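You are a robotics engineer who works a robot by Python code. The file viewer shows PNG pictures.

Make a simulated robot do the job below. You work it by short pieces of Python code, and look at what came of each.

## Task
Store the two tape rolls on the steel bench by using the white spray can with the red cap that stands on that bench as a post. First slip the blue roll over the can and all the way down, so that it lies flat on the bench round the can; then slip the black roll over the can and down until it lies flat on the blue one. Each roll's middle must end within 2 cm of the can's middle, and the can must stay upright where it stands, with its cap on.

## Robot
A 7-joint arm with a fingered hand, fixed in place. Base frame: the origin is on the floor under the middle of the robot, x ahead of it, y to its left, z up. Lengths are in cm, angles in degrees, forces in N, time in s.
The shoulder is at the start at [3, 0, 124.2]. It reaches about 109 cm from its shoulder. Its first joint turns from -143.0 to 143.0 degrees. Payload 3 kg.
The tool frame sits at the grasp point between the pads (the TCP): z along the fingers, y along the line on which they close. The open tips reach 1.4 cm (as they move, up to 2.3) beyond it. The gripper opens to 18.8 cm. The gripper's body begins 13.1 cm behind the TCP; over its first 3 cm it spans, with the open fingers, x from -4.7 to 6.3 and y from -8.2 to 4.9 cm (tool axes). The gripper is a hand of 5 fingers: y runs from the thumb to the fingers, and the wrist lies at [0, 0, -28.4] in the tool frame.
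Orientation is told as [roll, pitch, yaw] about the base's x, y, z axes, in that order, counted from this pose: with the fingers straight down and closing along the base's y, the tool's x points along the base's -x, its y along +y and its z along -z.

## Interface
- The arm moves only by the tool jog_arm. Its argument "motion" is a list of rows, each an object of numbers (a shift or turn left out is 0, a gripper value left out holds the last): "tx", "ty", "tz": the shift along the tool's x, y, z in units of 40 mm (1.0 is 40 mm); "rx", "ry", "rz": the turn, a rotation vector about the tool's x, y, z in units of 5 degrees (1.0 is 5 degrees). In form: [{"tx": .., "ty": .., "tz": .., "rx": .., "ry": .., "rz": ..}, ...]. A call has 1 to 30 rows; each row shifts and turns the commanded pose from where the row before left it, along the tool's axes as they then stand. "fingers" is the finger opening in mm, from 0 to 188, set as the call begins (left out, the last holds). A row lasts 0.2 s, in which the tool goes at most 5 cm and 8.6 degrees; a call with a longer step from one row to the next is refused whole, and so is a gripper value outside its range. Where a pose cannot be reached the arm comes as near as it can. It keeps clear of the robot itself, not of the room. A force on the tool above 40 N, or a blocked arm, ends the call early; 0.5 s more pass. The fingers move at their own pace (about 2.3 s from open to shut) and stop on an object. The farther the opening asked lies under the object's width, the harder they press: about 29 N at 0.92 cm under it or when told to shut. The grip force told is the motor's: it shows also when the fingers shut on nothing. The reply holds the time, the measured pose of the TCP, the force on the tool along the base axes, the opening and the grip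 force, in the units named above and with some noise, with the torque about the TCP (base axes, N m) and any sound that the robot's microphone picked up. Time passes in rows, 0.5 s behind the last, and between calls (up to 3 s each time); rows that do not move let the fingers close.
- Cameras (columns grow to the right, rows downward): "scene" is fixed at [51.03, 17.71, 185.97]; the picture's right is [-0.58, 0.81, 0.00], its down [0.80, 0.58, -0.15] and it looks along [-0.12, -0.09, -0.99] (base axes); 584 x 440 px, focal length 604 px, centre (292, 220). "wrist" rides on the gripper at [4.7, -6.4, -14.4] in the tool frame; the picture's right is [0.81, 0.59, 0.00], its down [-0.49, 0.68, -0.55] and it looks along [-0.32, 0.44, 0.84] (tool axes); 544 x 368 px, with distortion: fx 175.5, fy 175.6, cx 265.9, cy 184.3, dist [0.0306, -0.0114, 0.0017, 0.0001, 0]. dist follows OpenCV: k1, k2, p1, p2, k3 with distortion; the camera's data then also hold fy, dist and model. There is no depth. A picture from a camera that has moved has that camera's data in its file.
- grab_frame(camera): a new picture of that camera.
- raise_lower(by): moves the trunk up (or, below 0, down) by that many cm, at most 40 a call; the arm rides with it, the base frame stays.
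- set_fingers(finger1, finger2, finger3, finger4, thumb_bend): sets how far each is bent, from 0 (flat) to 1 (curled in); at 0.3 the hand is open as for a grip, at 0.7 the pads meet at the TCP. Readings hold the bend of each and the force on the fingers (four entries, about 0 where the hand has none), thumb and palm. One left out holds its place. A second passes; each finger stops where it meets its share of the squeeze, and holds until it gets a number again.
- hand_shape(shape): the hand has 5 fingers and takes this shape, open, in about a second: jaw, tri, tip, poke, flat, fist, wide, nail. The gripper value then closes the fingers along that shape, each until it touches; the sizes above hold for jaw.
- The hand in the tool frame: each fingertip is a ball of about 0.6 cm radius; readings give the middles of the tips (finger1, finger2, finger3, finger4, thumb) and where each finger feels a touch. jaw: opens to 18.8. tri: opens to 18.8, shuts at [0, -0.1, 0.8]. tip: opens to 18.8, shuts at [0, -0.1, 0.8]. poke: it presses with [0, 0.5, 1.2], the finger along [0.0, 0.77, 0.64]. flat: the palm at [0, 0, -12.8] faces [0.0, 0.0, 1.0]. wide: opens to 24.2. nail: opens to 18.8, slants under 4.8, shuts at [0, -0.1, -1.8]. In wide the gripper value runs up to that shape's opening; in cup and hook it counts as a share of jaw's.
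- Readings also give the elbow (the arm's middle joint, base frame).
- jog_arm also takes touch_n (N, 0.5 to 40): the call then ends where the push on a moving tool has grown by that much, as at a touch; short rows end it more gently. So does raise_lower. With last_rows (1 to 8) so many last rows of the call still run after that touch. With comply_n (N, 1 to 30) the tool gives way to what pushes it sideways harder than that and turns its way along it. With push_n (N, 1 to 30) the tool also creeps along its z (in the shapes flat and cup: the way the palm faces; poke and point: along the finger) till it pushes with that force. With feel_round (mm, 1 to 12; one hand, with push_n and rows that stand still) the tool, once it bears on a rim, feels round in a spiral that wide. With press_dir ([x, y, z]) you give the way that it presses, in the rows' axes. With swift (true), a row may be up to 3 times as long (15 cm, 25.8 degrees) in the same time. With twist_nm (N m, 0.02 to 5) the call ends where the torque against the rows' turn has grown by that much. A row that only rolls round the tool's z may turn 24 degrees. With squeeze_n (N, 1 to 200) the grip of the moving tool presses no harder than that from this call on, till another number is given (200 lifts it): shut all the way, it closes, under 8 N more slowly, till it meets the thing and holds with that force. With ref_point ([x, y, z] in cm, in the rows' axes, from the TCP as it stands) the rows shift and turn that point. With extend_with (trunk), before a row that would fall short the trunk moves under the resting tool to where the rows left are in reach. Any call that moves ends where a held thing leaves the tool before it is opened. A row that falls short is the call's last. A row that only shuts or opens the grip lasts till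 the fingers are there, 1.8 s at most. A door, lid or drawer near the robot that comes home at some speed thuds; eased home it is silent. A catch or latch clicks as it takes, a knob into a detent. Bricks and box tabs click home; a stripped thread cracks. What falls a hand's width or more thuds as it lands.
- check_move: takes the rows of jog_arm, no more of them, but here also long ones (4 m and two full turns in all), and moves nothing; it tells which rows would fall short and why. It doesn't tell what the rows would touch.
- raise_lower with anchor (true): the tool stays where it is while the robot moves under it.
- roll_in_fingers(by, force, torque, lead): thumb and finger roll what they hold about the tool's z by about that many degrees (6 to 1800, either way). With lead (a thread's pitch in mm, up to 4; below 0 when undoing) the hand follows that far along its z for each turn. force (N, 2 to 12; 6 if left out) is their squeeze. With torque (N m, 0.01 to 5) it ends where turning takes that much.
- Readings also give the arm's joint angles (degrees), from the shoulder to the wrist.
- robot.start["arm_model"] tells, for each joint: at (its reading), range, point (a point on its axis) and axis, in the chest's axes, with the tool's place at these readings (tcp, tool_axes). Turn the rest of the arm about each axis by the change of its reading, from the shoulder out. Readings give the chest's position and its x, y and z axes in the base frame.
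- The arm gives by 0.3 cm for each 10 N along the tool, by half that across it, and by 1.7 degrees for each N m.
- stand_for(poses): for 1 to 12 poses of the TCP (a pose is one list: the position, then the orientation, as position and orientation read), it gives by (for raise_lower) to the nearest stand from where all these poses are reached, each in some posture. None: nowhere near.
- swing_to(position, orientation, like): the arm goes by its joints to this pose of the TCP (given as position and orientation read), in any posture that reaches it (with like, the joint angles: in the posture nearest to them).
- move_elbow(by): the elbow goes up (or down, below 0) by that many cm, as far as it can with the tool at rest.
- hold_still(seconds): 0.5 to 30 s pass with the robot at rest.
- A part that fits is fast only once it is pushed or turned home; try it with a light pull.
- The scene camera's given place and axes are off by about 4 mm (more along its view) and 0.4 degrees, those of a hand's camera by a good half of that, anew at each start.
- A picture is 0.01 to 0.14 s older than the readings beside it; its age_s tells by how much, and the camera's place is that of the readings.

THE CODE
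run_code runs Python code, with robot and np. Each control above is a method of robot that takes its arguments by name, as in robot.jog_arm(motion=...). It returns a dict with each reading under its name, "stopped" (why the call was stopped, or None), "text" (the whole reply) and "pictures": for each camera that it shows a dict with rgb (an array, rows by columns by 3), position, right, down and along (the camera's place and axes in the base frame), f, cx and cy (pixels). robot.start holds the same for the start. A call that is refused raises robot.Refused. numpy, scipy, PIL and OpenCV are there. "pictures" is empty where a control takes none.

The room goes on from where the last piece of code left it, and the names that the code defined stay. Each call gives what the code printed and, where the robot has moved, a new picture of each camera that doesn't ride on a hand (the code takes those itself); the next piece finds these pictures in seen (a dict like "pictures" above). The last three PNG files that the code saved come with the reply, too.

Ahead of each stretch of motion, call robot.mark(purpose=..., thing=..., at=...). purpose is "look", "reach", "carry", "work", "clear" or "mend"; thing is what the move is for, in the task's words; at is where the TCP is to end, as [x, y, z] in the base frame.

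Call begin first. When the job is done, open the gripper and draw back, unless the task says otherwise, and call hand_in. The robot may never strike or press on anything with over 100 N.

Request:
begin()

```text
The code runs in /workdir/runs/start0.
clock: 0.0
position: [53.4, -10.16, 118.06]
orientation: [-0.1, 0.0, 0.0]
wrist_force: [-0.2, 0.1, 0.2]
moment: [0.0, 0.0, 0.0]
width: 18.79
gripper_force: 0.0
shape: jaw
bend: [0.3, 0.3, 0.3, 0.3, 0.3]
finger forces: [0.0, 0.0, 0.0, 0.0, 0.0, 0.0]
fingertips: [[9.53, -3.09, 0.8], [5.9, 8.11, 0.83], [-5.88, 8.13, 0.82], [-9.53, -3.07, 0.81], [-0.01, -10.05, 0.79]]
joint angles: [23.1, 14.1, -9.8, 17.0, 15.3, 22.9, -105.3]
elbow: [36.61, -5.58, 160.36]
trunk travel left (down, up): [-35.0, 14.0]
chest position: [0.02, -0.05, 132.64]
chest axes: [[1.0, 0.0004, 0.0], [-0.0004, 1.0, 0.0], [0.0, 0.0, 1.0]]
at 0 s; pictures: scene
```

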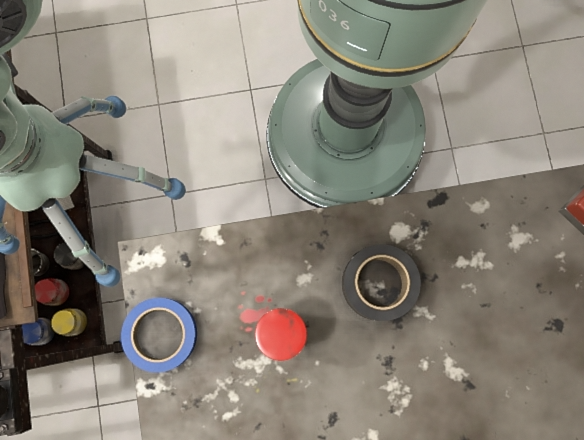

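```python
import numpy as np, cv2
from PIL import Image
s=robot.start
for k,v in s.items():
    if k not in('pictures','text'): print(k,v)
for k,v in s['pictures'].items():
    print(k,{a:b for a,b in v.items() if a!='rgb'})
r=robot.grab_frame(camera='wrist')
w0=r['pictures']['wrist']
print({a:b for a,b in w0.items() if a!='rgb'})
sc0=s['pictures']['scene']
Image.fromarray(w0['rgb']).resize((1632,1104),Image.LANCZOS).save('w0.png')
Image.fromarray(sc0['rgb']).resize((1752,1320),Image.LANCZOS).save('s0.png')
```

```text
stopped None
clock 0.0
position [53.4, -10.16, 118.06]
orientation [-0.1, 0.0, 0.0]
wrist_force [-0.2, 0.1, 0.2]
moment [0.0, 0.0, 0.0]
width 18.79
gripper_force 0.0
shape jaw
bend [0.3, 0.3, 0.3, 0.3, 0.3]
finger forces [0.0, 0.0, 0.0, 0.0, 0.0, 0.0]
fingertips [[9.53, -3.09, 0.8], [5.9, 8.11, 0.83], [-5.88, 8.13, 0.82], [-9.53, -3.07, 0.81], [-0.01, -10.05, 0.79]]
joint angles [23.1, 14.1, -9.8, 17.0, 15.3, 22.9, -105.3]
elbow [36.61, -5.58, 160.36]
trunk travel left (down, up) [-35.0, 14.0]
chest position [0.02, -0.05, 132.64]
chest axes [[1.0, 0.0004, 0.0], [-0.0004, 1.0, 0.0], [0.0, 0.0, 1.0]]
arm_model {'at': [23.08, 14.14, -9.76, 17.01, 15.35, 22.86, -105.34], 'range': [[-141.0, 141.0], [-24.0, 37.0], [-36.0, 36.0], [-17.0, 37.0], [-164.0, 164.0], [-39.0, 39.0], [-172.0, 172.0]], 'point': [[3.0, 0.0, -8.5], [7.01, -1.71, 11.21], [14.88, -3.94, 20.1], [36.4, -5.6, 27.84], [41.84, -7.09, 25.62], [53.35, -10.26, 13.75], [53.35, -10.26, 7.75]], 'axis': [[0.0, 0.0, -1.0], [1.1762, 2.7598, 0.0], [1.3582, -0.5788, -1.3492], [0.6486, 3.8218, -0.9867], [0.8977, -0.2466, -0.3652], [0.7944, 2.8929, -0.0009], [-0.0001, -0.0003, -1.0]], 'slides': [False, False, False, False, False, False, False], 'tcp': [53.35, -10.27, -14.64], 'tool_axes': [[-1.0, 0.0003, 0.0001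], [0.0003, 1.0, -0.0003], [-0.0001, -0.0003, -1.0]]}
scene {'position': array([ 51.03,  17.71, 185.97]), 'right': array([-0.5834,  0.8122,  0.    ]), 'down': array([ 0.8031,  0.5768, -0.1496]), 'along': array([-0.1215, -0.0873, -0.9887]), 'f': 604.4, 'cx': 292.0, 'cy': 220.0, 'age_s': 0.106}
wrist {'position': array([ 48.76, -16.77, 132.37]), 'right': array([-0.8092,  0.5876, -0.002 ]), 'down': array([0.492 , 0.6795, 0.5442]), 'along': array([ 0.321 ,  0.4394, -0.839 ]), 'f': 175.5, 'cx': 265.9, 'cy': 184.3, 'fy': 175.6, 'dist': array([ 0.0306, -0.0114,  0.0017,  0.0001,  0.    ]), 'model': 'radial', 'age_s': 0.019}
{'position': array([ 48.76, -16.77, 132.37]), 'right': array([-0.8092,  0.5876, -0.002 ]), 'down': array([0.492 , 0.6795, 0.5442]), 'along': array([ 0.321 ,  0.4394, -0.839 ]), 'f': 175.5, 'cx': 265.9, 'cy': 184.3, 'fy': 175.6, 'dist': array([ 0.0306, -0.0114,  0.0017,  0.0001,  0.    ]), 'model': 'radial', 'age_s': 0.019}
at 0 s; pictures: w0.png, s0.png
```

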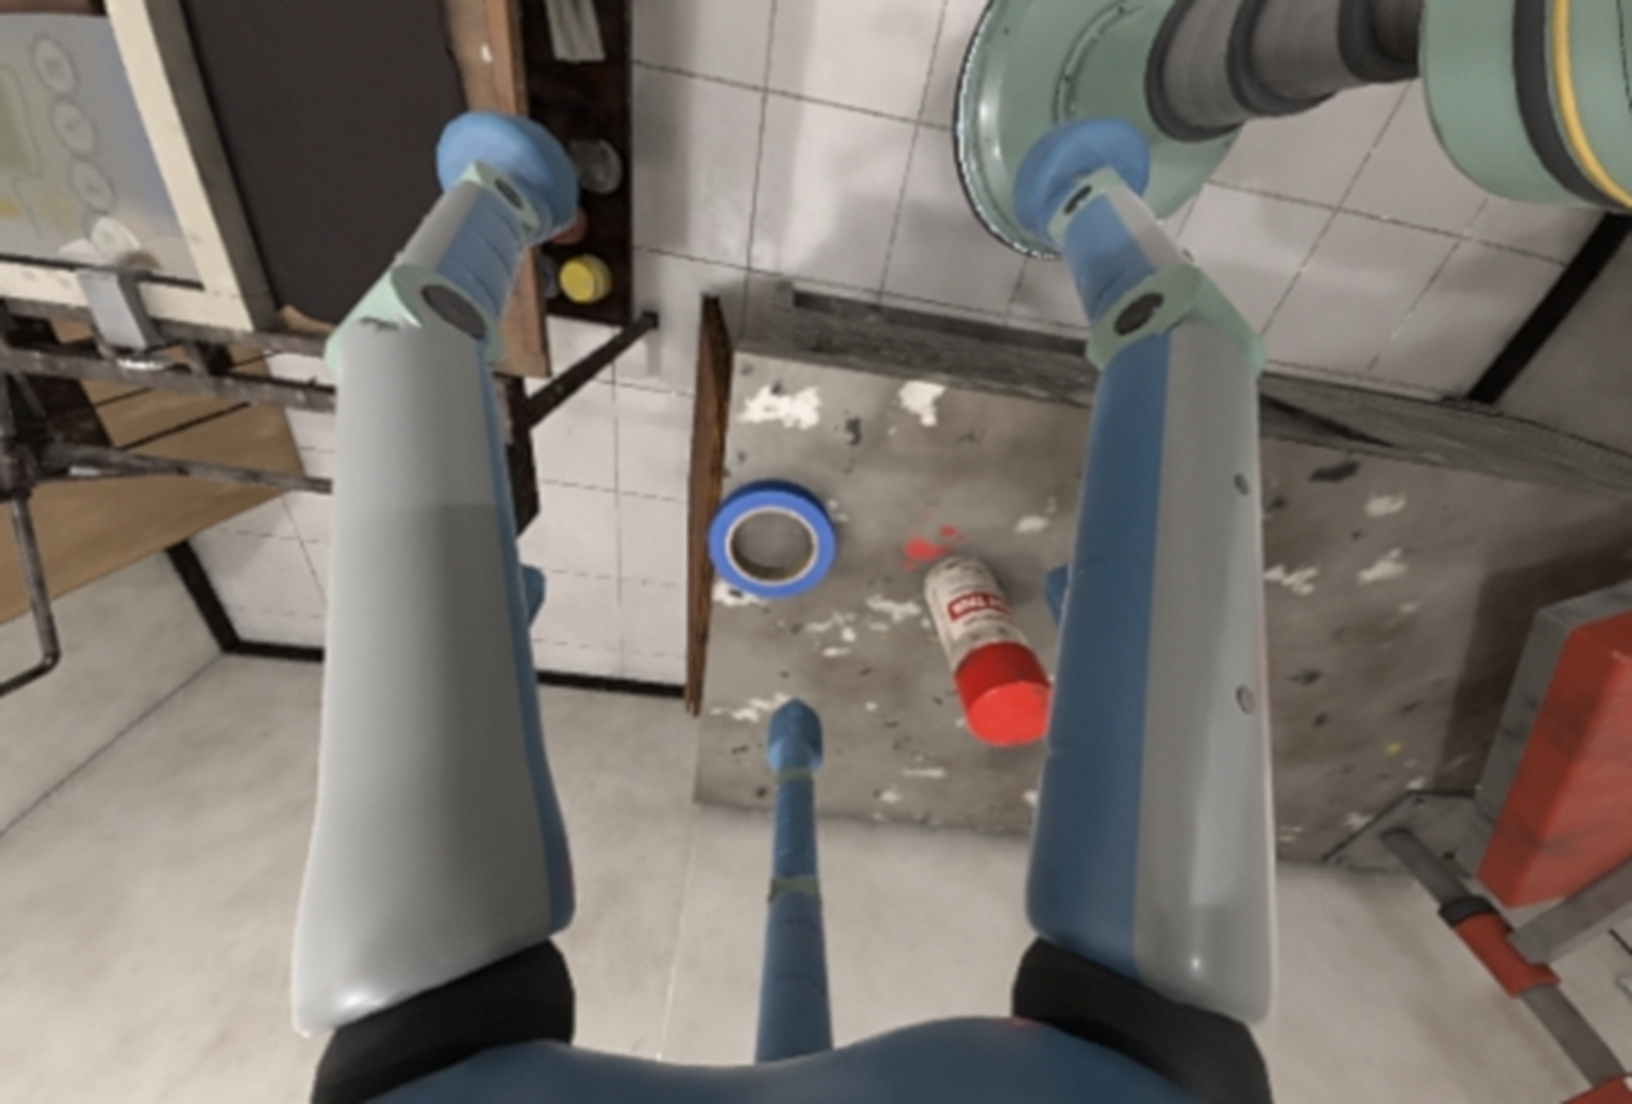

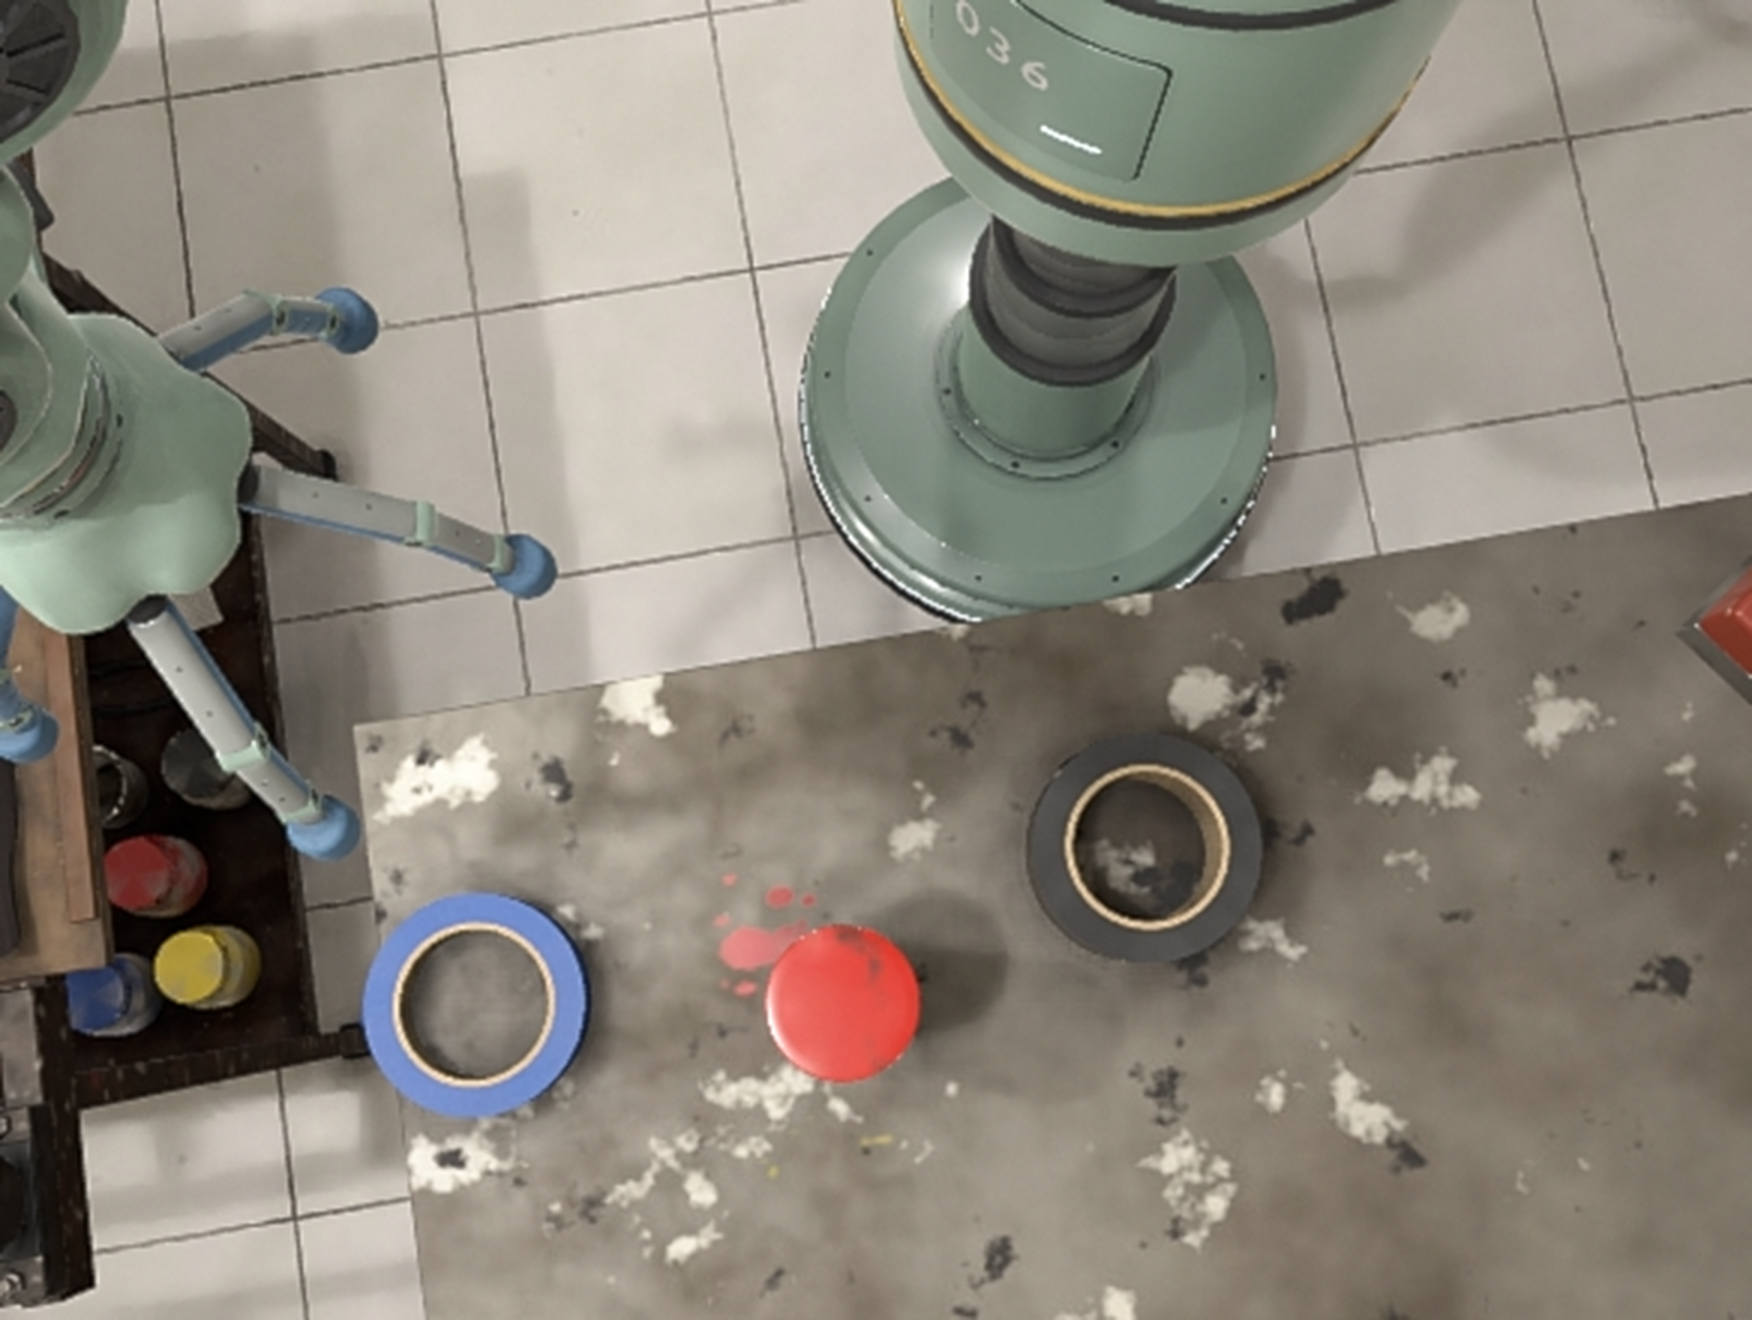

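```python
def ray(cam,u,v):
    if 'dist' in cam and cam.get('dist') is not None:
        K=np.array([[cam['f'],0,cam['cx']],[0,cam.get('fy',cam['f']),cam['cy']],[0,0,1]])
        p=cv2.undistortPoints(np.array([[[u,v]]],float),K,np.array(cam['dist'],float))[0,0]
    else:
        p=[(u-cam['cx'])/cam['f'],(v-cam['cy'])/cam['f']]
    d=np.array(cam['along'])+p[0]*np.array(cam['right'])+p[1]*np.array(cam['down'])
    return np.array(cam['position'],float),d/np.linalg.norm(d)
def proj(cam,P):
    P=np.atleast_2d(P)-np.array(cam['position'])
    X=np.stack([P@cam['right'],P@cam['down'],P@cam['along']],1)
    x=X[:,0]/X[:,2];y=X[:,1]/X[:,2]
    if 'dist' in cam and cam.get('dist') is not None:
        k1,k2,p1,p2,k3=cam['dist'];r2=x*x+y*y
        f=1+k1*r2+k2*r2**2+k3*r2**3
        x,y=x*f+2*p1*x*y+p2*(r2+2*x*x),y*f+p1*(r2+2*y*y)+2*p2*x*y
    return np.stack([cam['cx']+cam['f']*x,cam['cy']+cam.get('fy',cam['f'])*y],1)
def tri(*obs):
    A=np.zeros((3,3));b=np.zeros(3);R=[]
    for cam,u,v in obs:
        o,d=ray(cam,u,v);M=np.eye(3)-np.outer(d,d);A+=M;b+=M@o;R.append((o,M))
    P=np.linalg.solve(A,b)
    return P,[round(float(np.linalg.norm(M@(P-o))),2) for o,M in R]
def onz(cam,u,v,z):
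    o,d=ray(cam,u,v);return o+d*(z-o[2])/d[2]
def up(x,k=3): return (x+0.5)/k-0.5
pairs={'corner':((355,726),(735,351)),'blue':((476,1004),(772,543)),'cap':((843,1004),(1008,712)),'red spot':((779,896),(948,531)),'dark':((555,778),(853,430)),'wh':((914,838),(1031,523)),'dark2':((1313,598),(1335,471)),'wh2':((1438,617),(1385,504)),'wh3':((636,703),(921,400))}
for k,(a,b) in pairs.items():
    P,e=tri((sc0,up(a[0]),up(a[1])),(w0,up(b[0]),up(b[1])));print(k,P.round(2),e)
def crop(cam,box,k,name):
    im=Image.fromarray(cam['rgb']).crop(box);im=im.resize((im.width*k,im.height*k),Image.BICUBIC);im.save(name)
crop(w0,(220,140,370,260),10,'wc.png')
crop(sc0,(110,230,440,390),5,'sc.png')
```

```text
corner [ 58.56 -12.13  87.33] [0.07, 0.07]
blue [66.1   2.83 90.29] [0.08, 0.08]
cap [ 54.5   18.21 105.23] [0.19, 0.19]
red spot [52.36 12.28 88.84] [0.03, 0.03]
dark [54.33 -1.29 88.35] [0.02, 0.02]
wh [45.64 16.31 88.5 ] [0.05, 0.05]
dark2 [22.39 26.36 88.99] [0.08, 0.08]
wh2 [19.36 32.43 89.15] [0.07, 0.07]
wh3 [48.43 -0.17 88.45] [0.1, 0.1]
at 0 s; pictures: wc.png, sc.png
```

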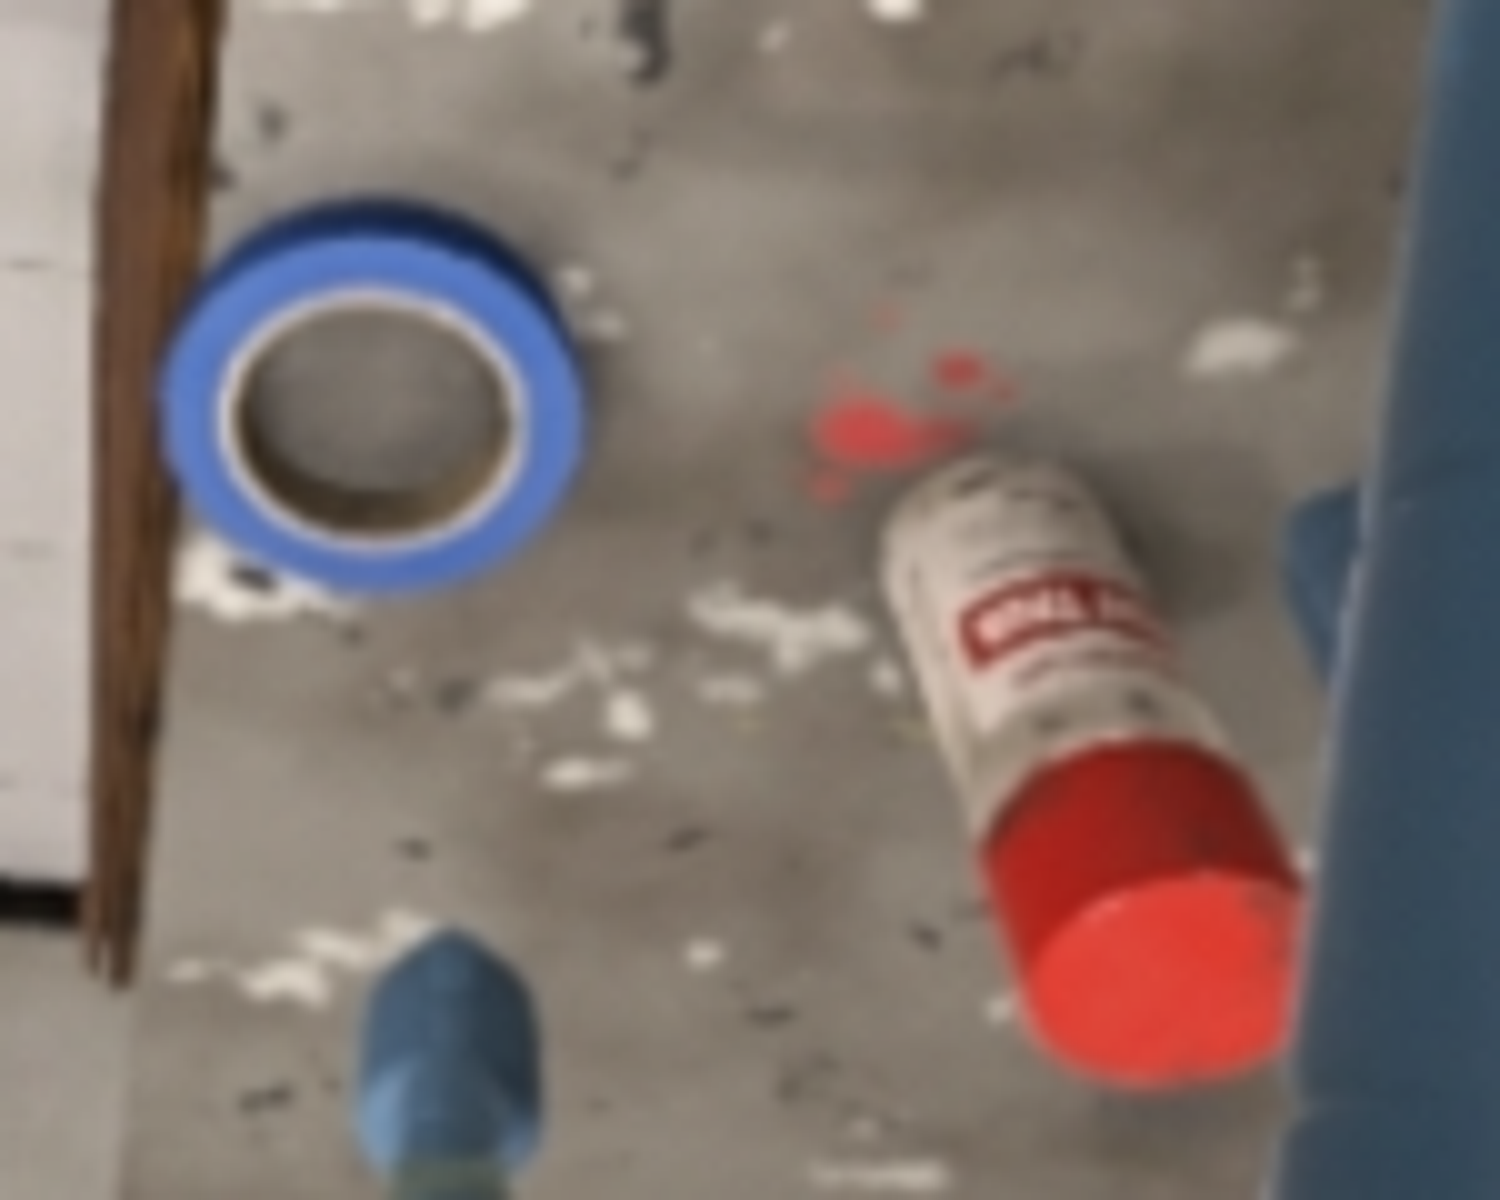

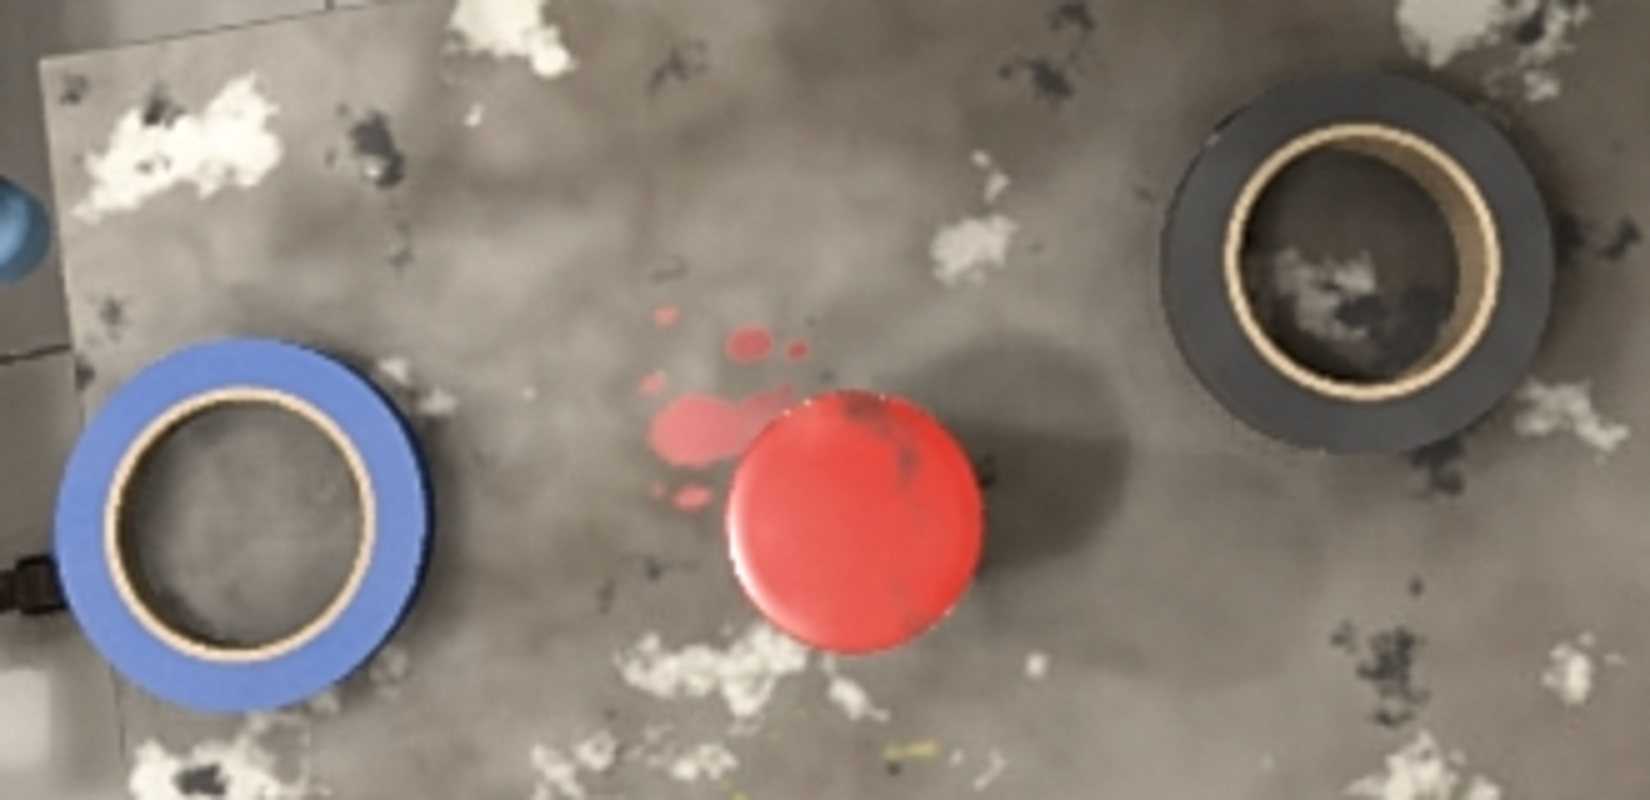

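```python
from scipy.ndimage import map_coordinates, gaussian_filter
from scipy.optimize import least_squares
from PIL import ImageDraw
def avg(cam,n=6):
    ps=[robot.grab_frame(camera=cam)['pictures'][cam] for _ in range(n)]
    c=dict(ps[-1]);c['f32']=np.mean([p['rgb'].astype(float) for p in ps],0);c['rgb']=c['f32'].round().astype(np.uint8)
    for k in('position','right','down','along'): c[k]=np.mean([p[k] for p in ps],0)
    return c
S0=avg('scene');W0=avg('wrist')
def circ(c,r,n=90,a0=0,a1=360):
    a=np.radians(np.linspace(a0,a1,n,endpoint=(a1-a0)<360))
    return np.stack([c[0]+r*np.cos(a),c[1]+r*np.sin(a),np.full(len(a),c[2])],1)
def edges(cam,c,r,fn,sign,win=2.5,n=72,a0=0,a1=360,thr=3):
    img=fn(cam.get('f32',cam['rgb'].astype(float)))
    p=proj(cam,circ(c,r,n,a0,a1));q=proj(cam,circ(c,r+.05,n,a0,a1))
    t=proj(cam,circ(c,r,n,a0+.5,a1+.5))-p;t/=np.linalg.norm(t,axis=1)[:,None]
    nn=np.stack([t[:,1],-t[:,0]],1);nn*=np.sign(((q-p)*nn).sum(1))[:,None]
    s=np.arange(-win,win+.01,.1);out=[]
    for a,b in zip(p,nn):
        xy=a+s[:,None]*b
        v=map_coordinates(img,[xy[:,1],xy[:,0]],order=3,mode='nearest')
        g=np.gradient(gaussian_filter(v,4),.1)*sign;i=g.argmax()
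        if 1<i<len(s)-2 and g[i]>thr: out.append(xy[i])
    return np.array(out)
def fitc(cam,pts,z):
    P=np.array([onz(cam,u,v,z) for u,v in pts])[:,:2]
    f=lambda x:np.linalg.norm(P-x[:2],axis=1)-x[2]
    x=least_squares(f,[*P.mean(0),4],loss='soft_l1',f_scale=.05).x
    return x,np.median(abs(f(x))),len(P)
blue=lambda I:I[...,2]-I[...,0]
red=lambda I:I[...,0]-I[...,1]
lum=lambda I:I.mean(2)
def refine(cam,c,r,fn,sign,**k):
    c=np.array(c,float)
    for i in range(3):
        e=edges(cam,c,r,fn,sign,**k);x,m,n=fitc(cam,e,c[2]);c[:2]=x[:2];r=x[2]
    return x.round(3),round(m,3),n,e
E={}
for nm,cam in(('S',S0),('W',W0)):
    E[nm+'bo']=refine(cam,[66.1,2.8,90.6],5.9,blue,-1)
    E[nm+'bc']=refine(cam,[66.1,2.8,90.6],4.15,blue,1)
    E[nm+'bi']=refine(cam,[66.1,2.8,90.6],3.8,lum,1,win=2)
E['Scap']=refine(S0,[54.5,18.2,105.5],3.35,red,-1)
ck=onz(S0,382,282,93.2);print(ck)
E['Ski']=refine(S0,ck,3.8,lum,1,win=2)
E['Skc']=refine(S0,ck,4.15,lum,-1,win=2)
E['Sko']=refine(S0,ck,5.9,lum,1,win=2.5,thr=1)
for k,v in E.items():print(k,v[:3])
print(proj(S0,[[53.4-a,-10.16+b,118.06-c] for a,b,c in robot.start['fingertips']]))
crop(S0,(60,80,200,300),6,'sf.png')
crop(W0,(120,20,420,330),4,'wf.png')
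```

```text
[39.38900192 26.28545759 93.2       ]
Sbo (array([66.012,  2.839,  5.752]), np.float64(0.029), 72)
Sbc (array([66.048,  2.794,  4.212]), np.float64(0.006), 72)
Sbi (array([66.044,  2.806,  3.843]), np.float64(0.011), 72)
Wbo (array([66.337,  2.882,  5.946]), np.float64(0.032), 72)
Wbc (array([66.394,  2.997,  4.364]), np.float64(0.01), 72)
Wbi (array([66.381,  2.994,  3.841]), np.float64(0.024), 72)
Scap (array([54.265, 18.169,  3.359]), np.float64(0.011), 72)
Ski (array([39.335, 26.263,  3.816]), np.float64(0.015), 72)
Skc (array([39.35 , 26.254,  4.173]), np.float64(0.014), 72)
Sko (array([39.325, 26.322,  6.18 ]), np.float64(0.148), 72)
[[114.76529385 107.33874947]
 [171.41105978 185.96012851]
 [108.53613216 268.59498376]
 [ 11.87508427 237.39176807]
 [ 17.78884404 137.50473106]]
at 0 s; pictures: sf.png, wf.png
```

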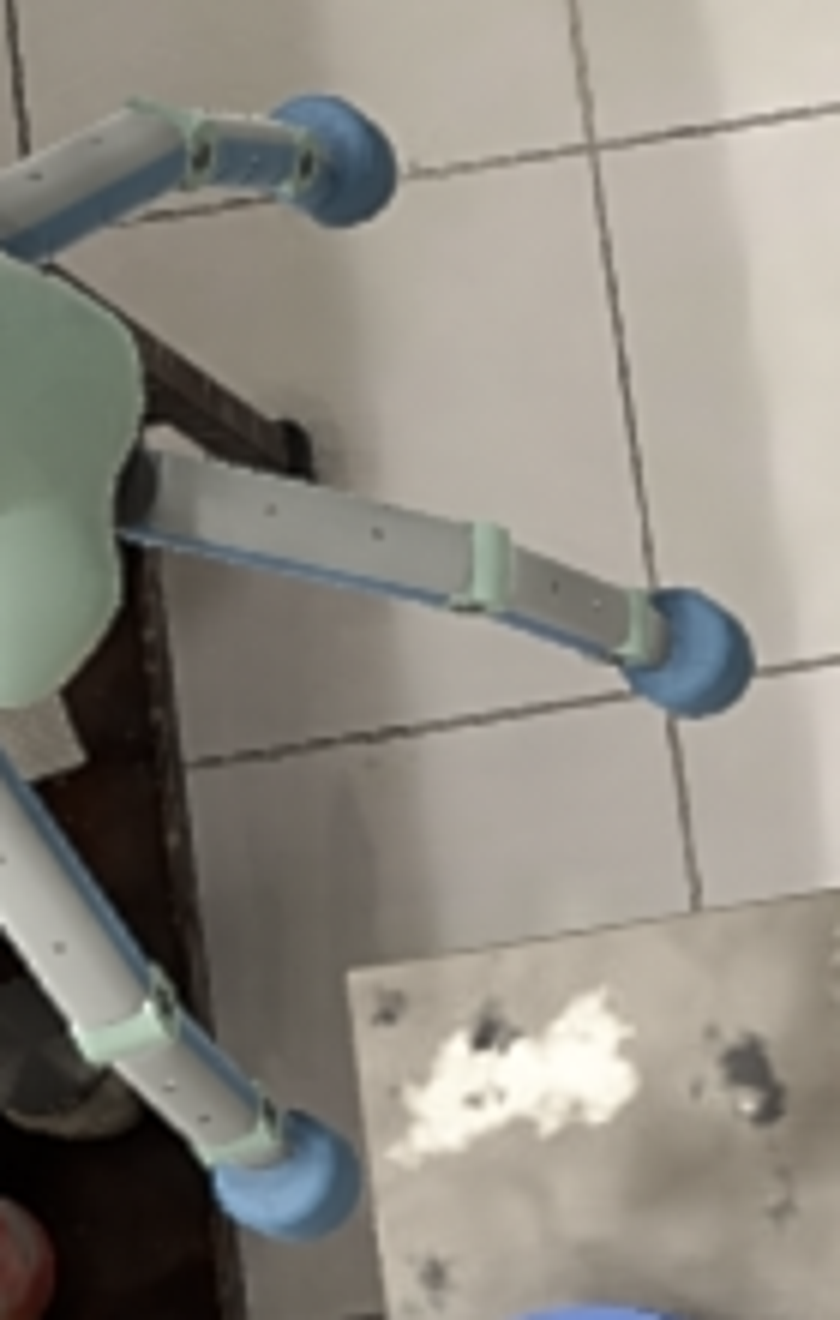

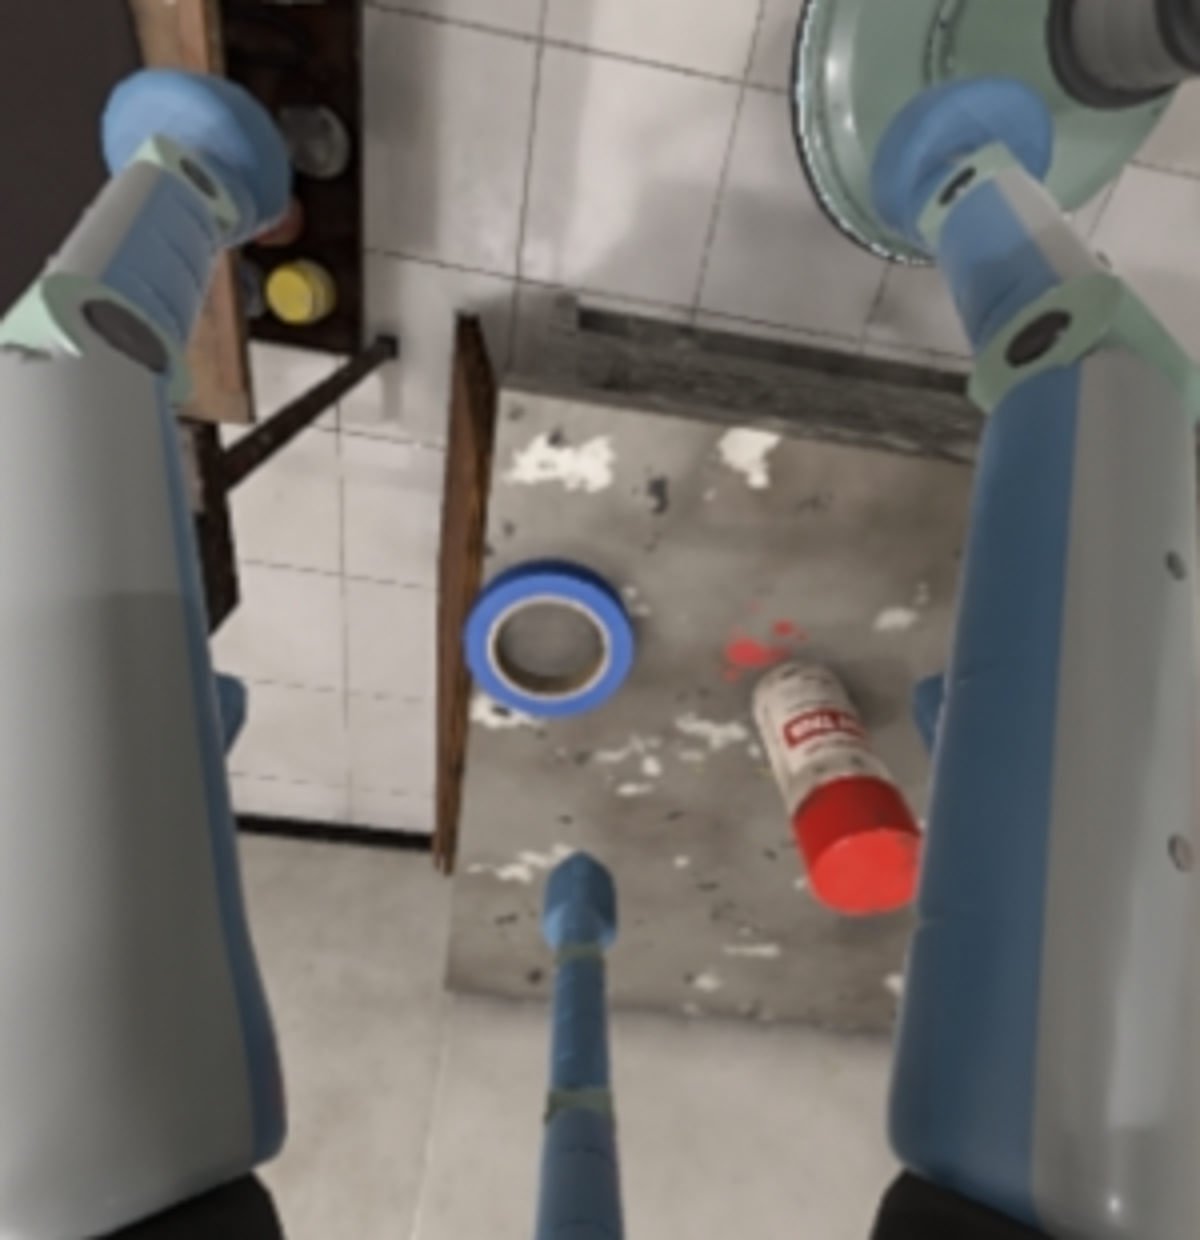

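```python
from scipy.spatial.transform import Rotation as Rot
def ortho(cam,z,x0=15,x1=80,y0=-15,y1=45,res=.1):
    xs=np.arange(x0,x1,res);ys=np.arange(y0,y1,res)
    X,Y=np.meshgrid(xs,ys,indexing='ij')
    p=proj(cam,np.stack([X.ravel(),Y.ravel(),np.full(X.size,z)],1))
    img=cam.get('f32',cam['rgb'].astype(float))
    return np.stack([map_coordinates(img[...,c],[p[:,1],p[:,0]],order=3,cval=0).reshape(X.shape) for c in range(3)],2).clip(0,255)
oS=ortho(S0,88.4);oW=ortho(W0,88.4)
Image.fromarray(np.hstack([oS,oW]).astype(np.uint8)).save('o.png')
# cap in wrist picture
for z in(104.5,105,105.5,106):
    e1=edges(W0,[54.4,18.2,z],3.35,red,-1,a0=0,a1=110,n=30,win=3)
    e2=edges(W0,[54.4,18.2,z],3.35,lambda I:I[...,0],-1,a0=215,a1=330,n=30,win=3)
    print(z,fitc(W0,np.vstack([e1,e2]),z), fitc(S0,E['Scap'][3],z)[0])
for z in(90,90.5,91):
    print(z,[ (fitc(W0,E['W'+k][3],z)[0].round(2),fitc(S0,E['S'+k][3],z)[0].round(2)) for k in('bc','bi')])
print(robot.stand_for(poses=[[66.2,2.9,90.5,0,0,0],[54.4,18.2,110,0,0,0],[54.4,18.2,92,0,0,0],[39.4,26.3,92,0,0,0],[39.4,26.3,112,0,0,0]]))
```

```text
104.5 (array([54.59737158, 19.0732687 ,  3.3982013 ]), np.float64(0.0424067938221544), 60) [54.3056685  18.17497113  3.40106726]
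105 (array([54.52506983, 18.91410397,  3.44094535]), np.float64(0.017373565145863523), 60) [54.28550615 18.17216259  3.38015638]
105.5 (array([54.36967325, 18.33978794,  3.44028791]), np.float64(0.02240679400819867), 60) [54.26534373 18.16935408  3.35924547]
106 (array([54.2680225 , 17.68541103,  3.37795916]), np.float64(0.020211868080142414), 60) [54.24518125 18.1665456   3.33833453]
90 [(array([66.65,  3.28,  4.43]), array([66.14,  2.7 ,  4.24])), (array([66.63,  3.28,  3.9 ]), array([66.14,  2.71,  3.87]))]
90.5 [(array([66.44,  3.04,  4.37]), array([66.06,  2.78,  4.22])), (array([66.42,  3.04,  3.85]), array([66.06,  2.79,  3.85]))]
91 [(array([66.23,  2.81,  4.32]), array([65.99,  2.86,  4.19])), (array([66.21,  2.8 ,  3.8 ]), array([65.98,  2.87,  3.83]))]
{'stopped': None, 'text': 'by: 0.0', 'by': 0.0, 'pictures': {}}
at 0 s; pictures: scene, o.png
```

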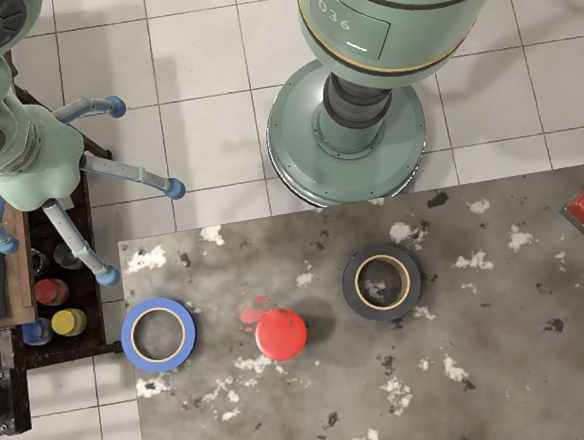

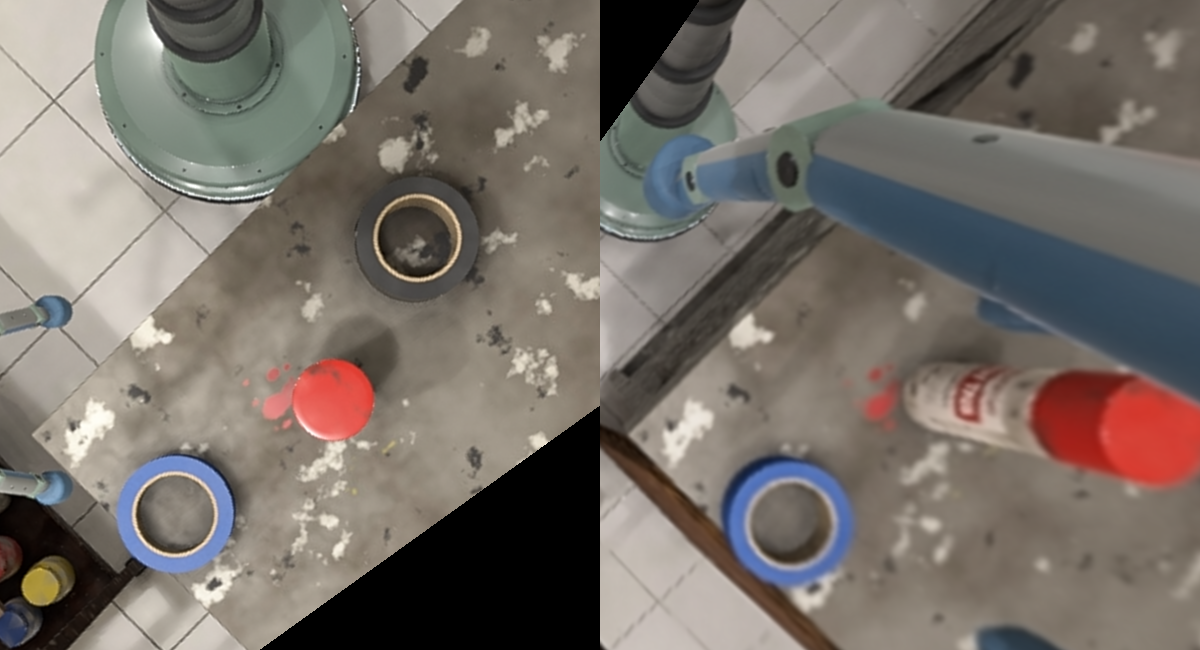

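```python
R0=np.diag([-1.,1,-1])
def Rof(o): return Rot.from_euler('xyz',o,degrees=True).as_matrix()@R0
def toolcam():
    c=dict(W0);Rm=Rof([-0.1,0,0]);p=np.array([53.4,-10.16,118.06])
    c['position']=Rm.T@(W0['position']-p)
    for k in('right','down','along'):c[k]=Rm.T@W0[k]
    return c
TC=toolcam();print({k:TC[k] for k in('position','right','down','along')})
tips=np.array(robot.start['fingertips'])
def show(cam,box,k,name,curves=(),pts=()):
    im=Image.fromarray(cam['rgb']).crop(box);im=im.resize((im.width*k,im.height*k),Image.BICUBIC);d=ImageDraw.Draw(im)
    for P,col in curves:
        q=(proj(cam,P)+.5-np.array(box[:2]))*k
        for a in q:d.ellipse([a[0]-1,a[1]-1,a[0]+1,a[1]+1],fill=col)
    if name: im.save(name)
    return im
def ball(cam,c,r):
    d=c-cam['position'];d/=np.linalg.norm(d);u=np.cross(d,[0.3,0.2,1]);u/=np.linalg.norm(u);v=np.cross(d,u)
    a=np.linspace(0,2*np.pi,40)[:,None];return c+r*(np.cos(a)*u+np.sin(a)*v)
cv=[(ball(TC,t,.6),'yellow') for t in tips]+[(circ([0,0,-12.8],3.35,300),'red'),(circ([0,0,-12.8],2,200),'orange')]
show(TC,(80,20,440,368),4,'t.png',cv)
tw=np.array([53.4,-10.16,118.06])+tips@Rof([-0.1,0,0]).T
show(S0,(0,80,200,300),6,'t2.png',[(ball(S0,t,.6),'yellow') for t in tw])
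def plane_hit(cam,u,v,n,dd):
    o,d=ray(cam,u,v);return o+d*(dd-n@o)/(n@d)
for nm,(u,v) in {'base inner':(572,915),'base outer':(300,1025),'pin1':(452,310),'pin2':(508,192),'inner mid':(520,540),'inner knuckle':(485,345)}.items():
    print('thumb',nm,plane_hit(TC,up(u),up(v),np.array([1.,0,0]),0.7).round(2))
```

```text
{'position': array([  4.64      ,  -6.63496558, -14.29844158]), 'right': array([0.8092    , 0.5876026 , 0.00097444]), 'down': array([-0.492     ,  0.67854916, -0.54538512]), 'along': array([-0.321     ,  0.44086366,  0.83823182])}
thumb base inner [  0.7   -4.07 -12.43]
thumb base outer [  0.7   -5.35 -13.35]
thumb pin1 [ 0.7  -8.23 -7.41]
thumb pin2 [ 0.7  -9.76 -3.17]
thumb inner mid [ 0.7  -6.02 -9.72]
thumb inner knuckle [ 0.7  -7.76 -7.44]
at 0 s; pictures: t.png, t2.png
```

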